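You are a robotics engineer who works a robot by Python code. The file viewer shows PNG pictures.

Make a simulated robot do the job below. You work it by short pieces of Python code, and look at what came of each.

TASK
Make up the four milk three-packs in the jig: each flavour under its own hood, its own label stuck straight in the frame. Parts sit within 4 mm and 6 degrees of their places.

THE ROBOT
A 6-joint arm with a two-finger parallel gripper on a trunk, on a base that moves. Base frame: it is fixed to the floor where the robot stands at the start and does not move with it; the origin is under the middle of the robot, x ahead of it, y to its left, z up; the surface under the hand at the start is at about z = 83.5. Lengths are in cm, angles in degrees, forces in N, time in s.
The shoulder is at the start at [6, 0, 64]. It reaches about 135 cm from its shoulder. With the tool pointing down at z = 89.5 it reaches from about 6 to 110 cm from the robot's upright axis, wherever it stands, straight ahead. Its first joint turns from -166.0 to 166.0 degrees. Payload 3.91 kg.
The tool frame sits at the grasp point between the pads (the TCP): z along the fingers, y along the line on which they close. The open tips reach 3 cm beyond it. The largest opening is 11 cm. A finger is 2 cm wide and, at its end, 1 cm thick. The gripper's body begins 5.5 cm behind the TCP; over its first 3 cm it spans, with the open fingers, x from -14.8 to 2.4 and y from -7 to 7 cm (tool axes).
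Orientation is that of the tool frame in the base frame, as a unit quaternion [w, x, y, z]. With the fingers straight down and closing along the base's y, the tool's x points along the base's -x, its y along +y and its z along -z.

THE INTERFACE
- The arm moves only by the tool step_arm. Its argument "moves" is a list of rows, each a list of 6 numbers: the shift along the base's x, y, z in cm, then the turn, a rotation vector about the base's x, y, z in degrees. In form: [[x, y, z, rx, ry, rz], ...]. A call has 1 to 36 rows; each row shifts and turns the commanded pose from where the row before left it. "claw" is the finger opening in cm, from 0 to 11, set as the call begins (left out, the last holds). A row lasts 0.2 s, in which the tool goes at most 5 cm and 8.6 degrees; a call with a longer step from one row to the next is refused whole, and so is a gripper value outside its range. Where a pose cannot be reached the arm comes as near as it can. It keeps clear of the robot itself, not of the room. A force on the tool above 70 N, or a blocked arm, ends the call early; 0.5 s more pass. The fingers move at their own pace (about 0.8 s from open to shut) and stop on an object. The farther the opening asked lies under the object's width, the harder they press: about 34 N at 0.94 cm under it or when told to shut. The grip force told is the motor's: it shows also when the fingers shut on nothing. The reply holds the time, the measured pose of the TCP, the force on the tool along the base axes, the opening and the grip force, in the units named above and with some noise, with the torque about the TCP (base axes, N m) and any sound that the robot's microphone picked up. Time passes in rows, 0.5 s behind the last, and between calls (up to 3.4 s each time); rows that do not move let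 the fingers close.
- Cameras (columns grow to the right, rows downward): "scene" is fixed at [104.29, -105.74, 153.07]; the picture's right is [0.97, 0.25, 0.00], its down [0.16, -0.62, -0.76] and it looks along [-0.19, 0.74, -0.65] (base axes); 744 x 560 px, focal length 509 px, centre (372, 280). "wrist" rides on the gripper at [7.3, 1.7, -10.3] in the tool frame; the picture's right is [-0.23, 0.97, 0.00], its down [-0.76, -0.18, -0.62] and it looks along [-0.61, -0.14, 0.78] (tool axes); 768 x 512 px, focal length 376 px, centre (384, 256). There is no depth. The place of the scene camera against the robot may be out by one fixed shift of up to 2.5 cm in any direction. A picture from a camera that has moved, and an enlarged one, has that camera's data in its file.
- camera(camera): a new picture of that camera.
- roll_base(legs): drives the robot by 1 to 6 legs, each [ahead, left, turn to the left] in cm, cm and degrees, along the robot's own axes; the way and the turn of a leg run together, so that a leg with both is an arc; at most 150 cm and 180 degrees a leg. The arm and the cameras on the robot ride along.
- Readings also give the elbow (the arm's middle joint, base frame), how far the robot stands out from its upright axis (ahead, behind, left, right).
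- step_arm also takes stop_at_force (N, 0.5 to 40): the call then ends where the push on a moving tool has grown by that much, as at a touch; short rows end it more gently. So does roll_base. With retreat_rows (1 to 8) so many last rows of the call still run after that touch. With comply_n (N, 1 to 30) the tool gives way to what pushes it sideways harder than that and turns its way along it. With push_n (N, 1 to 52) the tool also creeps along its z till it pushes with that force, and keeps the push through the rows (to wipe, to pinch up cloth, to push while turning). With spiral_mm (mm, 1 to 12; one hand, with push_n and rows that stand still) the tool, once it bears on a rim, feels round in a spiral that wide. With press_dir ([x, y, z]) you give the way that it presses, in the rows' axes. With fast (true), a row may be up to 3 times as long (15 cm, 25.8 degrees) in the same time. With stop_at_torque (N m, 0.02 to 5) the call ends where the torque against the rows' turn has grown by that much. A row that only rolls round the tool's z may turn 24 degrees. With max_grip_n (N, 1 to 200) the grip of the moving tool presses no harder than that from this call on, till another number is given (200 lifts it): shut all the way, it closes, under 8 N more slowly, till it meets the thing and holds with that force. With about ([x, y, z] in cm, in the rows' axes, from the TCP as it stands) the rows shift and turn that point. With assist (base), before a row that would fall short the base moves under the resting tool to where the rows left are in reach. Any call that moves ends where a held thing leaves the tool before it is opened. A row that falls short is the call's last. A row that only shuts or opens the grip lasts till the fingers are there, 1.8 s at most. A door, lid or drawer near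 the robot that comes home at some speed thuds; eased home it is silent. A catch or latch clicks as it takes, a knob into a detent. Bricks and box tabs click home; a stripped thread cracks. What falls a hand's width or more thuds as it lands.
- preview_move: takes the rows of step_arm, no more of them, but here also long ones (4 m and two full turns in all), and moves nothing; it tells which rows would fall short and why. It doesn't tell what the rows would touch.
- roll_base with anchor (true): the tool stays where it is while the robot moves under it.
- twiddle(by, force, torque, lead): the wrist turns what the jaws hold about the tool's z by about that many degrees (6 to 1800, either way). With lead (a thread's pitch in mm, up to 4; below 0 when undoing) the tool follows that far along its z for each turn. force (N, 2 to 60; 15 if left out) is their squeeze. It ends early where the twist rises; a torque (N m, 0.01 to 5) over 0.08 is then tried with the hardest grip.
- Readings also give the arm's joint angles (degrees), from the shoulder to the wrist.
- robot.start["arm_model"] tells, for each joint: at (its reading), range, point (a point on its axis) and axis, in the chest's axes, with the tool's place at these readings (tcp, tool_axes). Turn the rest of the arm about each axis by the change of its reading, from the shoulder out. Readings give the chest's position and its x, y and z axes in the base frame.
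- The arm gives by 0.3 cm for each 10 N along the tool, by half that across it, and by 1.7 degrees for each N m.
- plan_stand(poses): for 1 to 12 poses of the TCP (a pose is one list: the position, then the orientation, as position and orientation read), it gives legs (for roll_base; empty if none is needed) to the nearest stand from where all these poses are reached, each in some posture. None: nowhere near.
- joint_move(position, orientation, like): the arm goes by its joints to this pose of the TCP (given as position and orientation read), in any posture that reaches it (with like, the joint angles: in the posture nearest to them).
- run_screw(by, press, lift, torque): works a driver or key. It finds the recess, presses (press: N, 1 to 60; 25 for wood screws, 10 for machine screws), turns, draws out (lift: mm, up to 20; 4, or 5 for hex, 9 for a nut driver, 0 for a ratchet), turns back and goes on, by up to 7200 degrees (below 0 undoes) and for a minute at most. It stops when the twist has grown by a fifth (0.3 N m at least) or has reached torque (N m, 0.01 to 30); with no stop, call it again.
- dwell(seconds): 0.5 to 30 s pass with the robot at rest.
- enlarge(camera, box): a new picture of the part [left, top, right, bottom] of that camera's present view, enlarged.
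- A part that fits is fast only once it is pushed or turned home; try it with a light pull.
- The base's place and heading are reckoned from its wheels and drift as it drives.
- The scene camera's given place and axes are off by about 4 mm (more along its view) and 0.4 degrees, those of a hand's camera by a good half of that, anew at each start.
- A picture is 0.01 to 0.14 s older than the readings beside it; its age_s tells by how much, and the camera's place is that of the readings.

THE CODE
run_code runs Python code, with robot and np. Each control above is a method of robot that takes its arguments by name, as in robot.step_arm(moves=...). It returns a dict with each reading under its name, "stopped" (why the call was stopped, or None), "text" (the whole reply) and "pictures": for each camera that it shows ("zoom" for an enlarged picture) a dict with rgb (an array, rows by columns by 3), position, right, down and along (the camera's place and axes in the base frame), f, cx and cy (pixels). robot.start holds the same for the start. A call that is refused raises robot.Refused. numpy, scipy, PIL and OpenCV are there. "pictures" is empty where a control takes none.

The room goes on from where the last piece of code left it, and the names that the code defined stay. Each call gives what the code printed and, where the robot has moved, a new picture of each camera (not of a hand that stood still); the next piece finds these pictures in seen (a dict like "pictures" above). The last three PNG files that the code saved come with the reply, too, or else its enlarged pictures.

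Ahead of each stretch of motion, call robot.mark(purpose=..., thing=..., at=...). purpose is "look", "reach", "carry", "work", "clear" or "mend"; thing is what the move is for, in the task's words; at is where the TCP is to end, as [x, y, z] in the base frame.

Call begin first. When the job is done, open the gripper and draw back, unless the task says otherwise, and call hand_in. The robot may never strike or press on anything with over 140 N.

Request:
begin()

```text
The code runs in /workdir/runs/start0.
time: 0.0
position: [47.75, 8.36, 117.25]
orientation: [-0.001, 0.0, 1.0, 0.0]
ft_force: [0.0, -0.5, -0.3]
ft_torque: [0.01, -0.04, 0.0]
finger_gap: 11.01
finger_force: 0.0
joint angles: [-11.4, -14.4, 0.0, 93.0, 0.0, 101.4, 11.4]
elbow: [-4.12, -1.92, 122.57]
robot x, y, heading: [0.03, -0.16, -0.0]
stands out: [62.9, 30.5, 30.5, 30.5]
chest position: [6.05, -0.07, 63.87]
chest axes: [[1.0, 0.0, -0.0017], [0.0, 1.0, -0.0002], [0.0017, 0.0002, 1.0]]
at 0 s; pictures: scene, wrist
```

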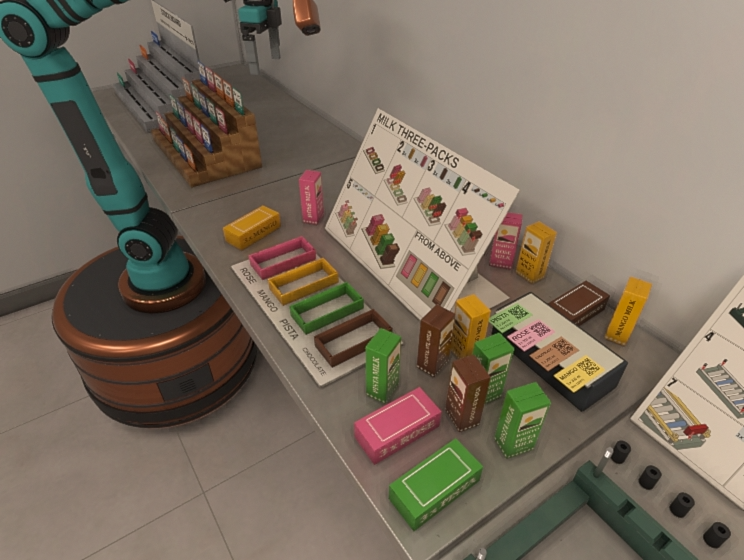

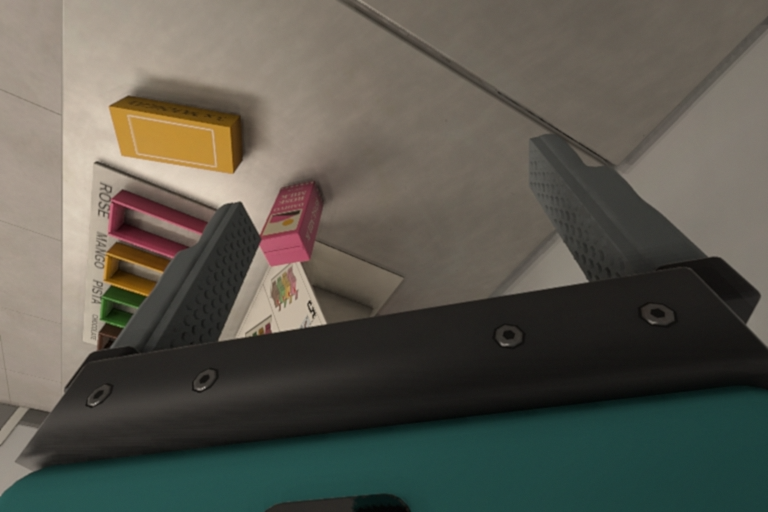

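```python
from PIL import Image
import json
print({k:(v if k!='pictures' else list(v)) for k,v in robot.start.items()})
def save(p,n):
    Image.fromarray(np.asarray(p['rgb']).astype('uint8')).save(n)
r=robot.enlarge(camera='scene',box=[315,95,535,335]); save(r['pictures']['zoom'],'a.png'); print(r['text']); print(r['pictures']['zoom']['rgb'].shape)
r=robot.enlarge(camera='scene',box=[340,105,460,205]); save(r['pictures']['zoom'],'b.png')
r=robot.enlarge(camera='scene',box=[400,150,524,260]); save(r['pictures']['zoom'],'c.png')
```

```text
{'stopped': None, 'text': 'time: 0.0\nposition: [47.75, 8.36, 117.25]\norientation: [-0.001, 0.0, 1.0, 0.0]\nft_force: [0.0, -0.5, -0.3]\nft_torque: [0.01, -0.04, 0.0]\nfinger_gap: 11.01\nfinger_force: 0.0\njoint angles: [-11.4, -14.4, 0.0, 93.0, 0.0, 101.4, 11.4]\nelbow: [-4.12, -1.92, 122.57]\nrobot x, y, heading: [0.03, -0.16, -0.0]\nstands out: [62.9, 30.5, 30.5, 30.5]\nchest position: [6.05, -0.07, 63.87]\nchest axes: [[1.0, 0.0, -0.0017], [0.0, 1.0, -0.0002], [0.0017, 0.0002, 1.0]]', 'time': 0.0, 'position': [47.75, 8.36, 117.25], 'orientation': [-0.001, 0.0, 1.0, 0.0], 'ft_force': [0.0, -0.5, -0.3], 'ft_torque': [0.01, -0.04, 0.0], 'finger_gap': 11.01, 'finger_force': 0.0, 'joint angles': [-11.4, -14.4, 0.0, 93.0, 0.0, 101.4, 11.4], 'elbow': [-4.12, -1.92, 122.57], 'robot x, y, heading': [0.03, -0.16, -0.0], 'stands out': [62.9, 30.5, 30.5, 30.5], 'chest position': [6.05, -0.07, 63.87], 'chest axes': [[1.0, 0.0, -0.0017], [0.0, 1.0, -0.0002], [0.0017, 0.0002, 1.0]], 'pictures': ['scene', 'wrist'], 'arm_model': {'at': [-11.38, -14.36, 0.0, 92.95, -0.01, 101.38, 11.38], 'range': [[-164.0, 164.0], [-84.0, 118.0], [0.0, 0.0], [2.0, 147.0], [-164.0, 164.0], [-115.0, 115.0], [-172.0, 172.0]], 'point': [[-0.08, -0.01, -14.94], [-0.11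, -0.01, 0.06], [-4.46, -0.88, 17.28], [-10.23, -2.04, 58.62], [5.68, 1.17, 66.64], [41.43, 8.36, 74.07], [41.44, 8.36, 67.07]], 'axis': [[0.0017, 0.0002, -1.0], [-0.1973, 0.9803, -0.0002], [0.0, 0.0, 0.0], [-0.1973, 0.9803, -0.0002], [0.9606, 0.1934, 0.1995], [-0.1972, 0.9804, -0.0004], [0.0024, 0.0001, -1.0]], 'slides': [False, False, False, False, False, False, False], 'tcp': [41.48, 8.36, 53.57], 'tool_axes': [[-1.0, 0.0, -0.0024], [0.0, 1.0, 0.0001], [0.0024, 0.0001, -1.0]]}}
2.33 times; it has an f, cx and cy of its own
(560, 744, 3)
at 0 s; pictures: a.png, b.png, c.png
```

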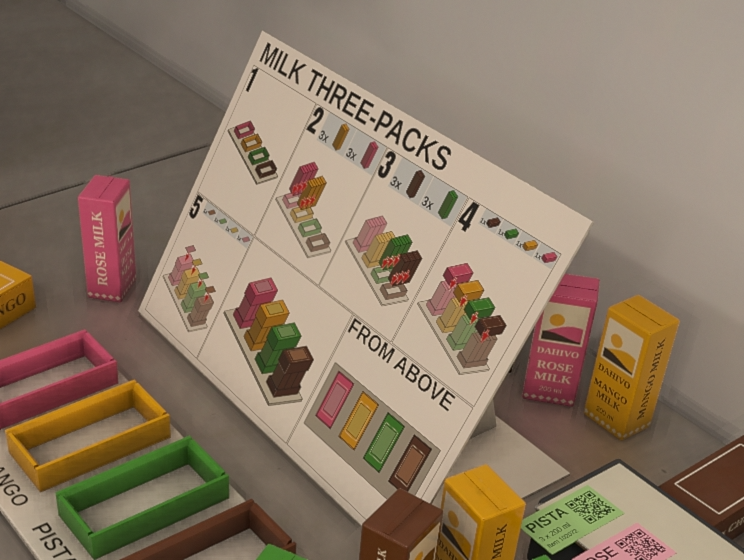

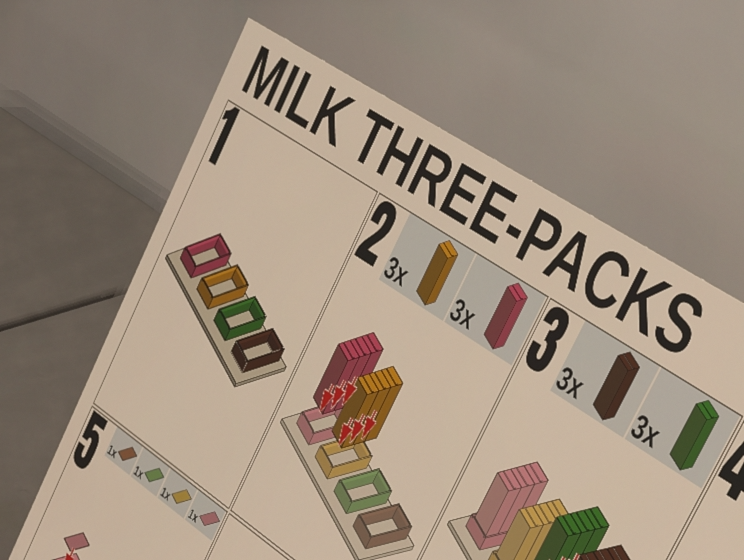

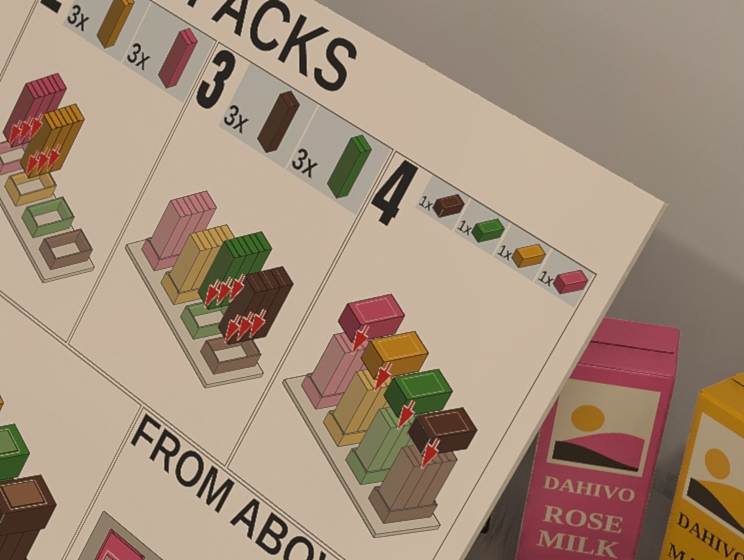

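```python
r=robot.enlarge(camera='scene',box=[322,172,446,272]); save(r['pictures']['zoom'],'a.png')
r=robot.enlarge(camera='scene',box=[370,220,494,320]); save(r['pictures']['zoom'],'b.png')
r=robot.enlarge(camera='scene',box=[200,150,680,540]); save(r['pictures']['zoom'],'c.png')
```

```text
at 0 s; pictures: a.png, b.png, c.png
```

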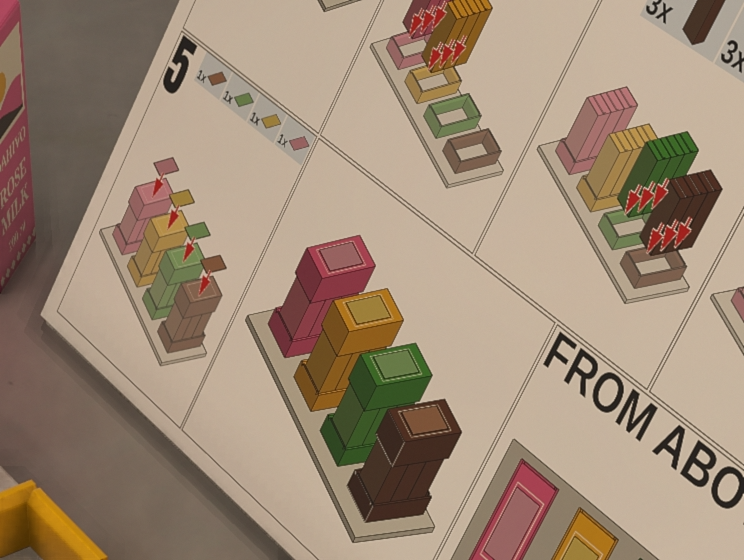

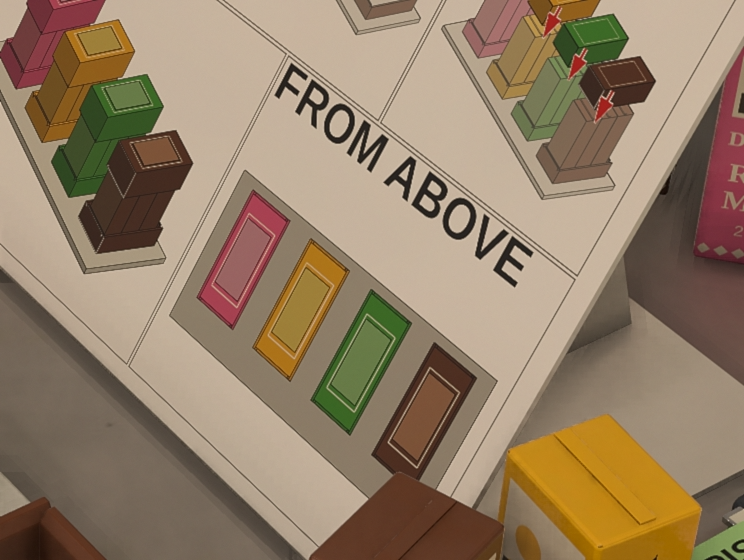

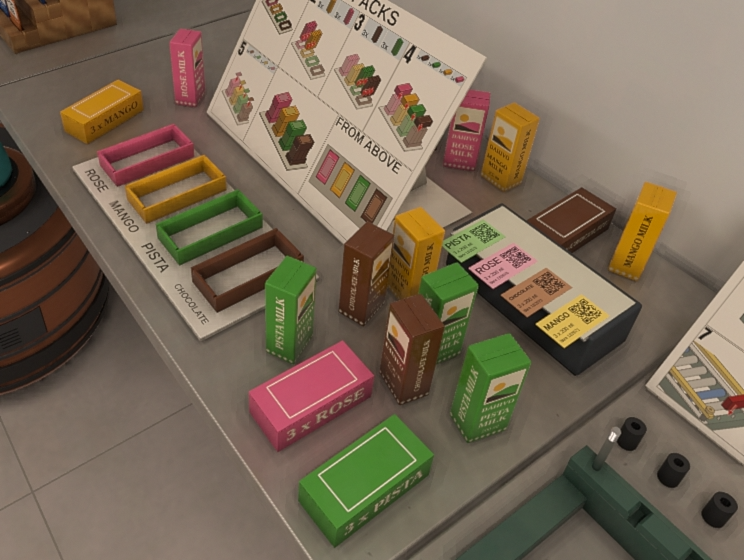

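```python
r=robot.enlarge(camera='scene',box=[340,280,570,460]); save(r['pictures']['zoom'],'a.png')
r=robot.enlarge(camera='scene',box=[460,195,670,365]); save(r['pictures']['zoom'],'b.png')
r=robot.enlarge(camera='scene',box=[210,220,420,395]); save(r['pictures']['zoom'],'c.png')
```

```text
at 0 s; pictures: a.png, b.png, c.png
```

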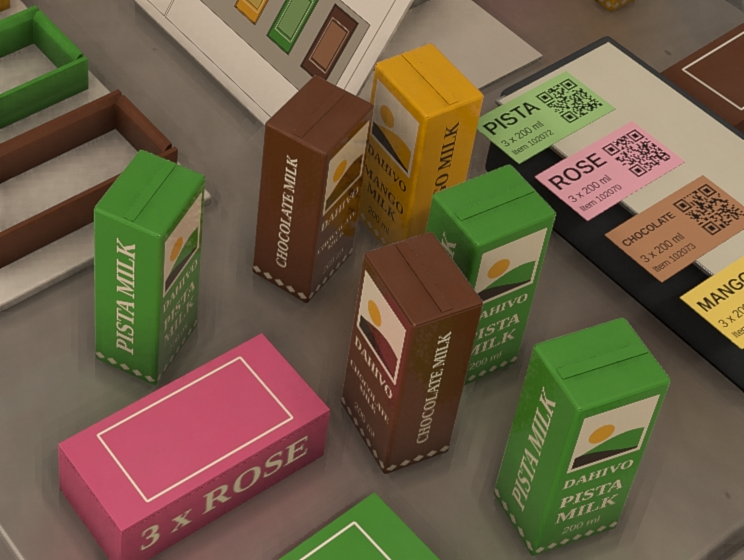

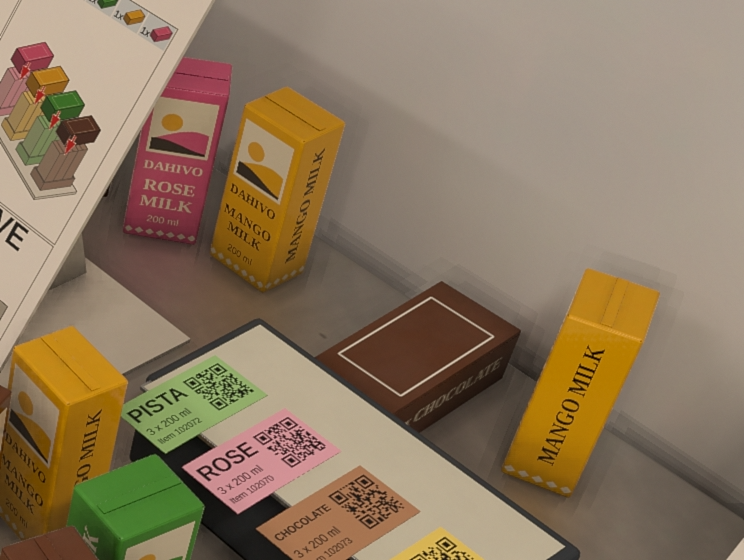

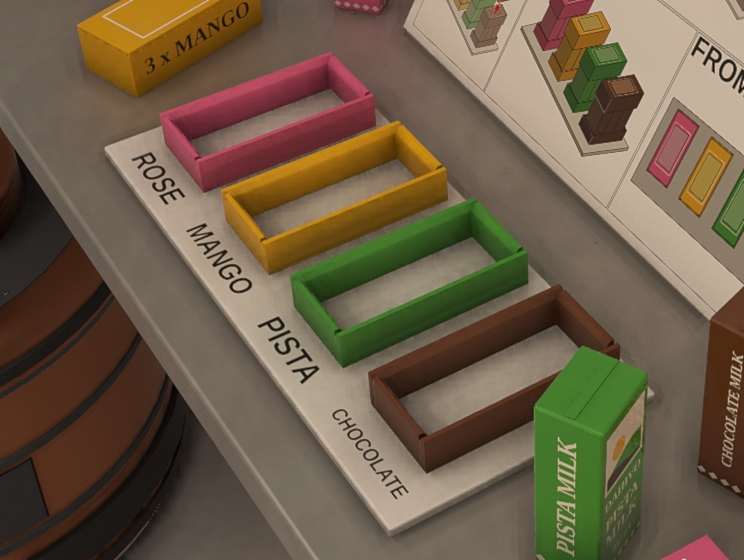

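```python
import cv2
from scipy.spatial.transform import Rotation as Rot
from scipy.optimize import least_squares
def ray(p,u,v):
    d=np.array(p['along'])+np.array(p['right'])*(u-p['cx'])/p['f']+np.array(p['down'])*(v-p['cy'])/p['f']
    return np.array(p['position'],float),d/np.linalg.norm(d)
def onz(p,u,v,z):
    o,d=ray(p,u,v); return o+d*(z-o[2])/d[2]
def proj(p,X):
    X=np.atleast_2d(X)-np.array(p['position'])
    w=X@np.array(p['along'])
    return np.stack([p['cx']+p['f']*(X@np.array(p['right']))/w,p['cy']+p['f']*(X@np.array(p['down']))/w],-1)
S0=robot.start['pictures']['scene']; W0=robot.start['pictures']['wrist']
for p in (S0,W0): print({k:v for k,v in p.items() if k!='rgb'})
def ortho(p,z,x0,x1,y0,y1,s=10,grid=10):
    xs=np.arange(x0,x1,1/s); ys=np.arange(y1,y0,-1/s)
    X,Y=np.meshgrid(xs,ys)
    P=np.stack([X.ravel(),Y.ravel(),np.full(X.size,z)],1)
    uv=proj(p,P).astype('float32')
    im=cv2.remap(np.asarray(p['rgb']).astype('uint8'),uv[:,0].reshape(X.shape),uv[:,1].reshape(X.shape),cv2.INTER_CUBIC)
    if grid:
        for x in range(int(np.ceil(x0/grid))*grid,int(x1),grid):
            cv2.line(im,(int((x-x0)*s),0),(int((x-x0)*s),im.shape[0]),(0,255,255),1); cv2.putText(im,str(x),(int((x-x0)*s)+2,12),0,.45,(0,255,255))
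        for y in range(int(np.ceil(y0/grid))*grid,int(y1),grid):
            cv2.line(im,(0,int((y1-y)*s)),(im.shape[1],int((y1-y)*s)),(0,255,255),1); cv2.putText(im,str(y),(2,int((y1-y)*s)-2),0,.45,(0,255,255))
    return im
Image.fromarray(ortho(S0,83.5,10,150,-90,50,7)).save('a.png')
Image.fromarray(ortho(W0,83.5,10,150,-90,50,7)).save('b.png')
r=robot.enlarge(camera='wrist',box=[60,60,420,400]); save(r['pictures']['zoom'],'c.png')
```

```text
{'position': array([ 104.29, -105.74,  153.07]), 'right': array([0.9673, 0.2537, 0.    ]), 'down': array([ 0.1638, -0.6244, -0.7638]), 'along': array([-0.1938,  0.7388, -0.6455]), 'f': 509.4, 'cx': 372.0, 'cy': 280.0, 'age_s': 0.105}
{'position': array([ 40.68,  10.11, 127.64]), 'right': array([ 2.280e-01,  9.736e-01, -4.000e-04]), 'down': array([ 0.762 , -0.1783,  0.6226]), 'along': array([ 0.6062, -0.1423, -0.7826]), 'f': 375.6, 'cx': 384.0, 'cy': 256.0, 'age_s': 0.106}
at 0 s; pictures: a.png, b.png, c.png
```

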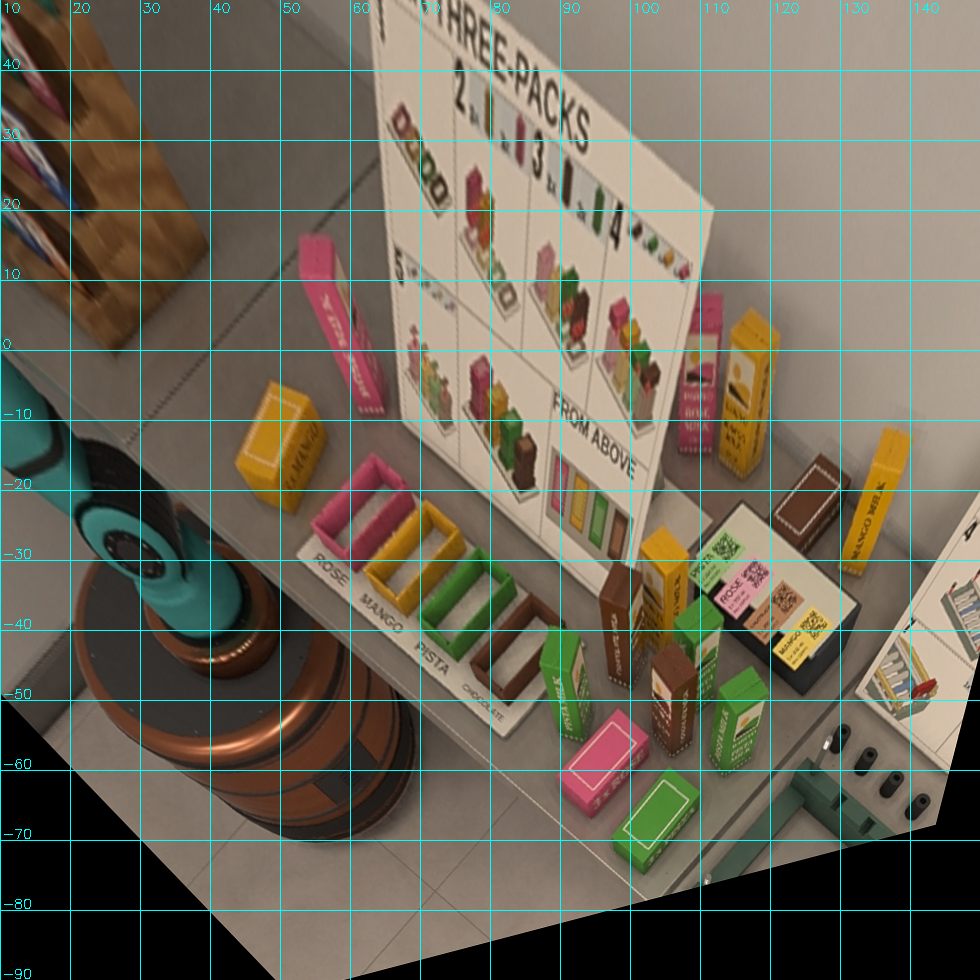

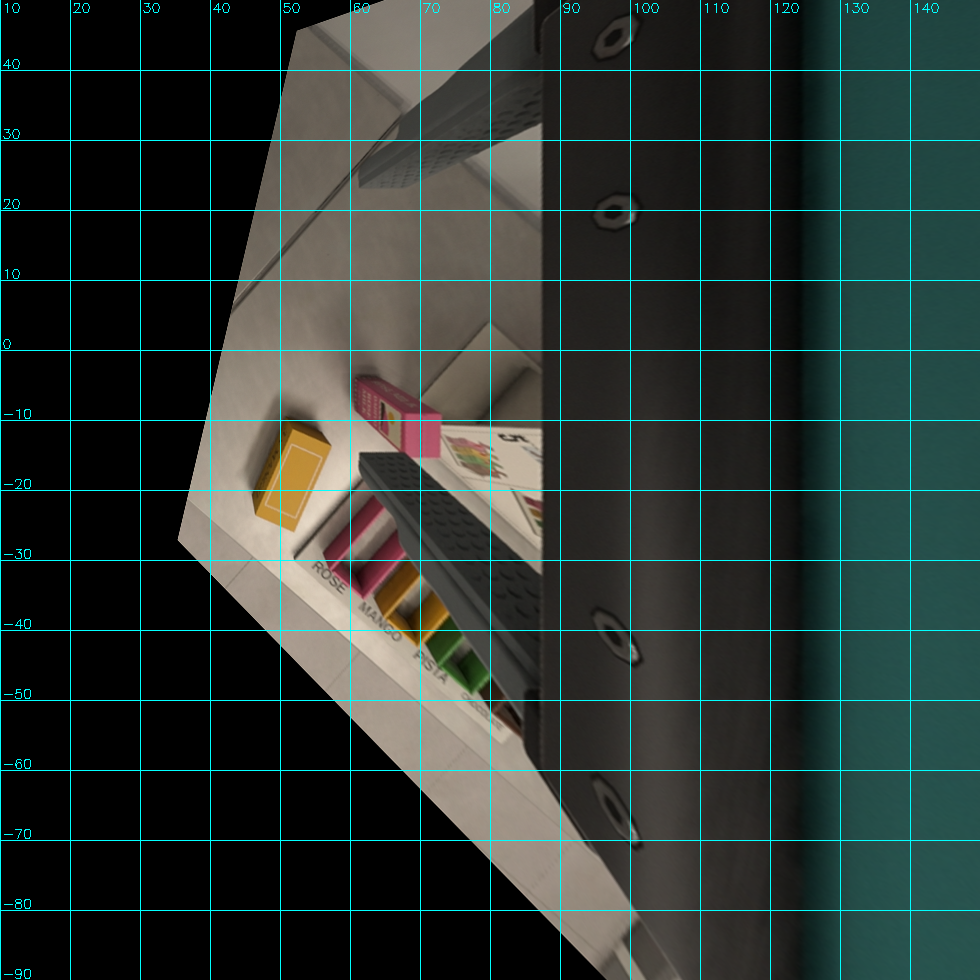

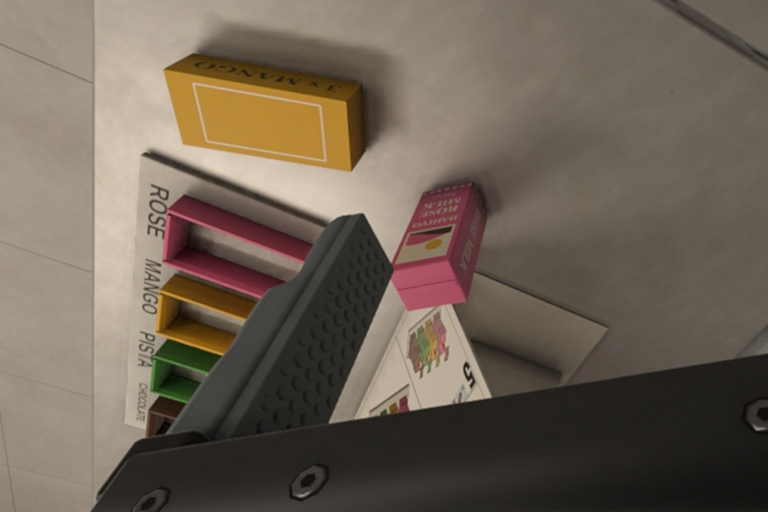

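```python
r=robot.enlarge(camera='scene',box=[215,0,339,93]); save(r['pictures']['zoom'],'a.png'); Zg=r['pictures']['zoom']
r=robot.enlarge(camera='scene',box=[478,285,638,415]); save(r['pictures']['zoom'],'b.png'); Zd=r['pictures']['zoom']
r=robot.enlarge(camera='scene',box=[0,0,330,330]); save(r['pictures']['zoom'],'c.png')
print({k:v for k,v in Zd.items() if k!='rgb'})
```

```text
{'position': array([ 104.29, -105.74,  153.07]), 'right': array([0.9673, 0.2537, 0.    ]), 'down': array([ 0.1638, -0.6244, -0.7638]), 'along': array([-0.1938,  0.7388, -0.6455]), 'f': 2194.4, 'cx': -429.2, 'cy': -21.5, 'age_s': 0.105}
at 0 s; pictures: a.png, b.png, c.png
```

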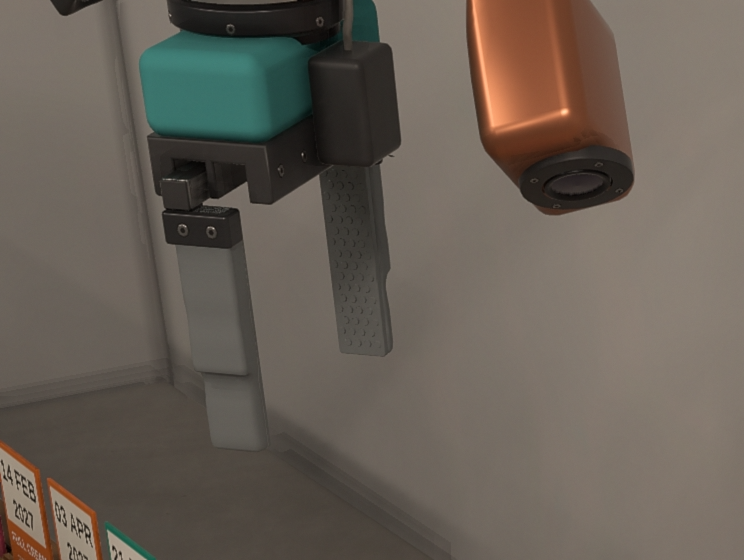

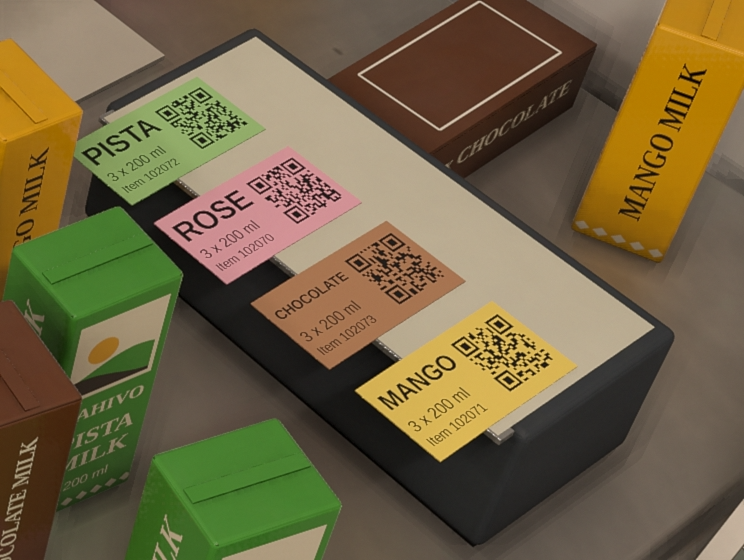

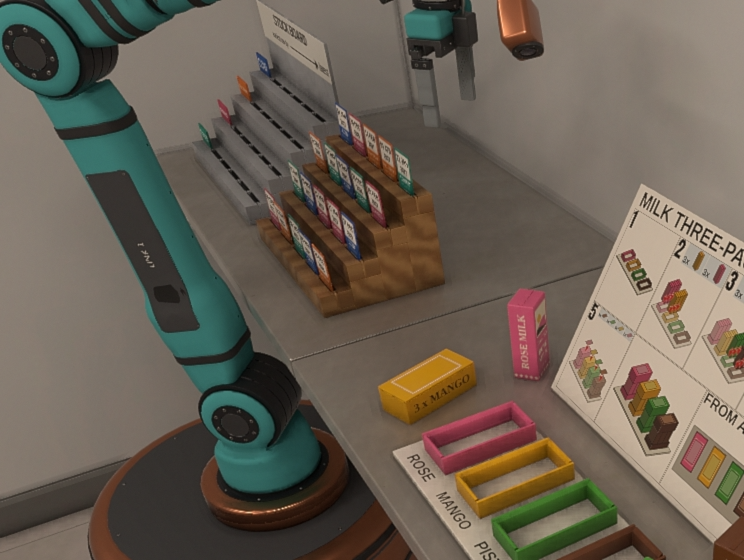

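```python
import time,pickle
def mosaic(cam,box,k=6):
    Wd,Ht=(744,560) if cam=='scene' else (768,512)
    tw,th=Wd/k,Ht/k
    x0,y0,x1,y1=box
    out=None
    nx=int(np.ceil((x1-x0)/(tw-4))); ny=int(np.ceil((y1-y0)/(th-4)))
    f0=509.4 if cam=='scene' else 375.6
    M=dict(f=f0*k,cx=(Wd/2-x0)*k,cy=(Ht/2-y0)*k)
    out=np.zeros((int((y1-y0)*k),int((x1-x0)*k),3),np.uint8)
    for j in range(ny):
        for i in range(nx):
            l=min(int(x0+i*(tw-4)),int(Wd-np.ceil(tw))); t=min(int(y0+j*(th-4)),int(Ht-np.ceil(th)))
            z=robot.enlarge(camera=cam,box=[l,t,l+int(tw),t+int(th)])['pictures']['zoom']
            s=M['f']/z['f']
            A=np.array([[s,0,M['cx']-s*z['cx']+0.5*s-0.5],[0,s,M['cy']-s*z['cy']+0.5*s-0.5]])
            w=cv2.warpAffine(np.asarray(z['rgb']).astype('uint8'),A,out.shape[1::-1],flags=cv2.INTER_LINEAR)
            m=np.zeros(z['rgb'].shape[:2],np.uint8); m[2:-2,2:-2]=255
            m=cv2.warpAffine(m,A,out.shape[1::-1],flags=cv2.INTER_NEAREST)>0
            out[m]=w[m]
    M.update({kk:np.array(z[kk]) for kk in ('position','right','down','along')}); M['rgb']=out
    return M
t=time.time()
MS0=mosaic('scene',[200,0,700,545])
print(time.time()-t,MS0['rgb'].shape)
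MW0=mosaic('wrist',[40,60,440,380],3)
def crop(p,box,s=1.0,name=None,pts=None,lines=None,ticks=50):
    x0,y0,x1,y1=[int(b) for b in box]
    x0=max(x0,0);y0=max(y0,0)
    im=np.ascontiguousarray(np.asarray(p['rgb'])[y0:y1,x0:x1]).astype('uint8')
    if s!=1: im=cv2.resize(im,None,fx=s,fy=s,interpolation=cv2.INTER_CUBIC)
    T=lambda q:(int(round(((q[0]-x0)*s-0.5)*16)),int(round(((q[1]-y0)*s-0.5)*16)))
    if ticks:
        for x in range((x0//ticks+1)*ticks,x1,ticks):
            cv2.line(im,(int((x-x0)*s),0),(int((x-x0)*s),6),(0,255,255),1)
            if x%(2*ticks)==0: cv2.putText(im,str(x),(int((x-x0)*s)-14,18),0,.4,(0,255,255))
        for y in range((y0//ticks+1)*ticks,y1,ticks):
            cv2.line(im,(0,int((y-y0)*s)),(6,int((y-y0)*s)),(0,255,255),1)
            if y%(2*ticks)==0: cv2.putText(im,str(y),(8,int((y-y0)*s)+4),0,.4,(0,255,255))
    if lines is not None:
        for a,b in lines:
            if np.all(np.abs(a)<1e5) and np.all(np.abs(b)<1e5): cv2.line(im,T(a),T(b),(0,255,255),1,cv2.LINE_AA,4)
    if pts is not None:
        for q in pts: cv2.circle(im,T(q),48,(255,0,0),1,cv2.LINE_AA,4)
    if name: Image.fromarray(im).save(name)
    return im
crop(MS0,[100,950,1300,1950],1,'a.png');crop(MS0,[800,1700,2200,2900],1,'b.png');crop(MS0,[1600,1200,2800,2500],1,'c.png');
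```

```text
50.238966941833496 (3270, 3000, 3)
at 0 s; pictures: a.png, b.png, c.png
```

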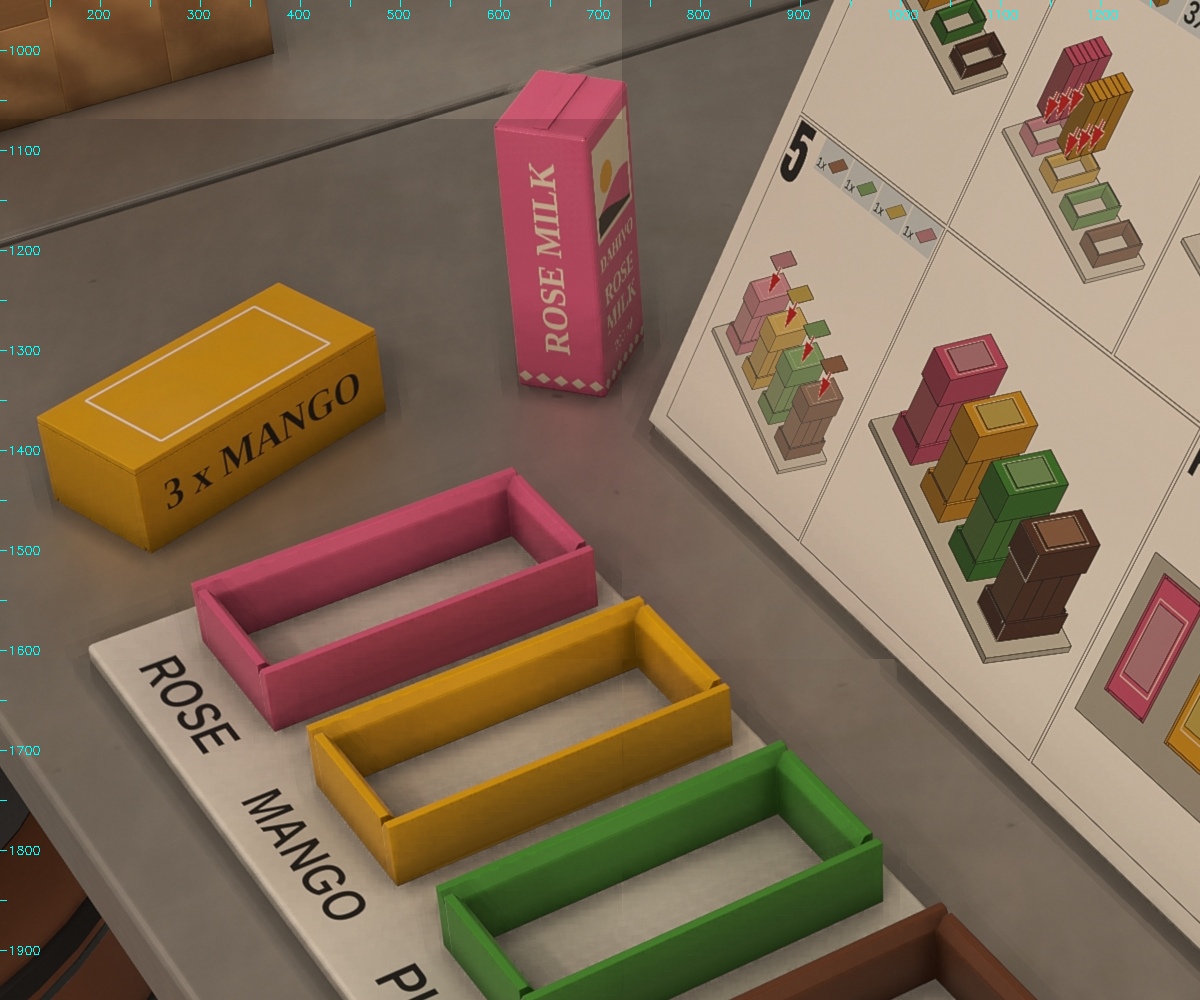

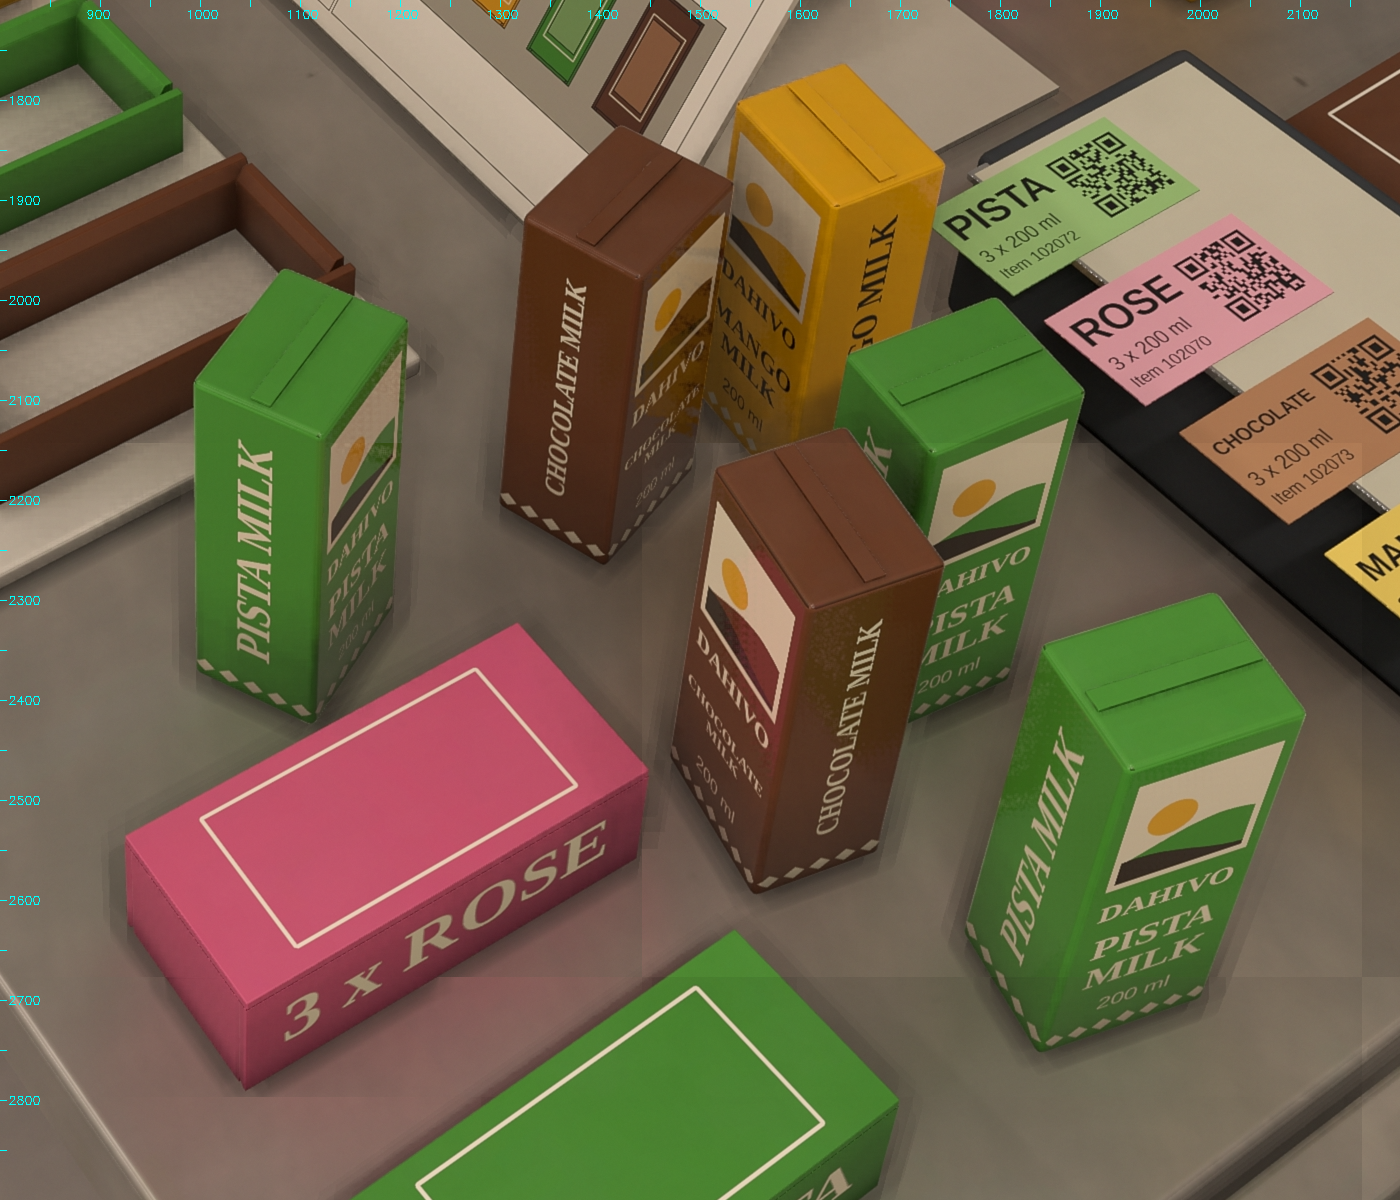

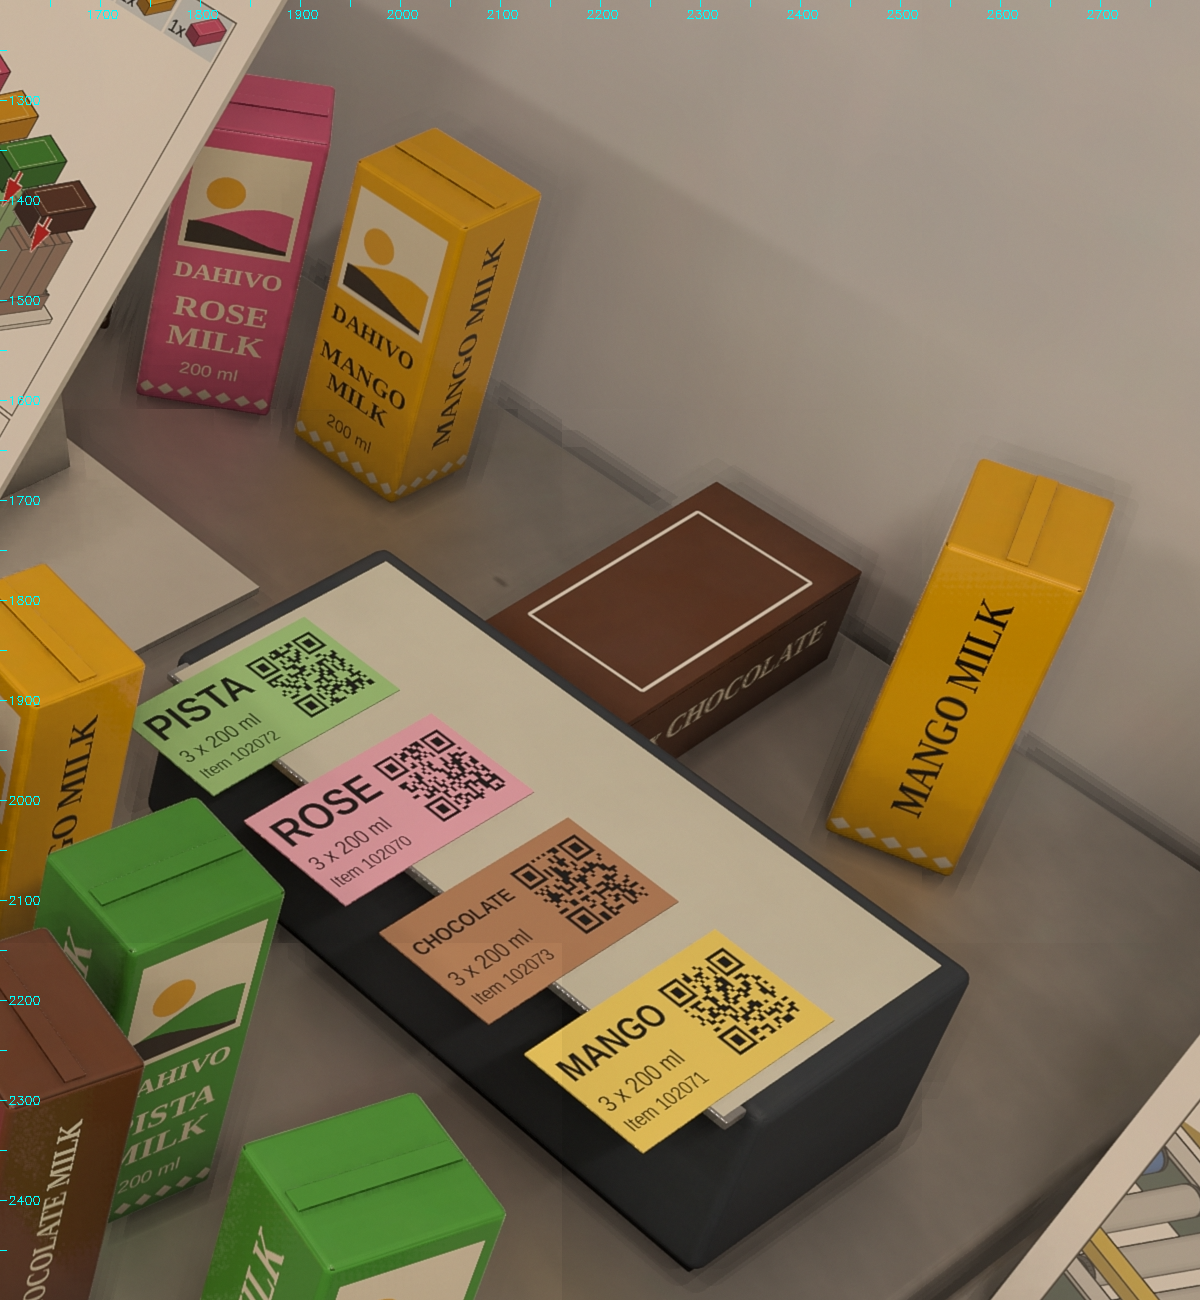

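```python
crop(MW0,[0,0,1200,960],1,'a.png');crop(MS0,[150,0,800,520],2,'b.png');crop(MS0,[700,600,2000,1950],0.9,'c.png');
```

```text
at 0 s; pictures: a.png, b.png, c.png
```

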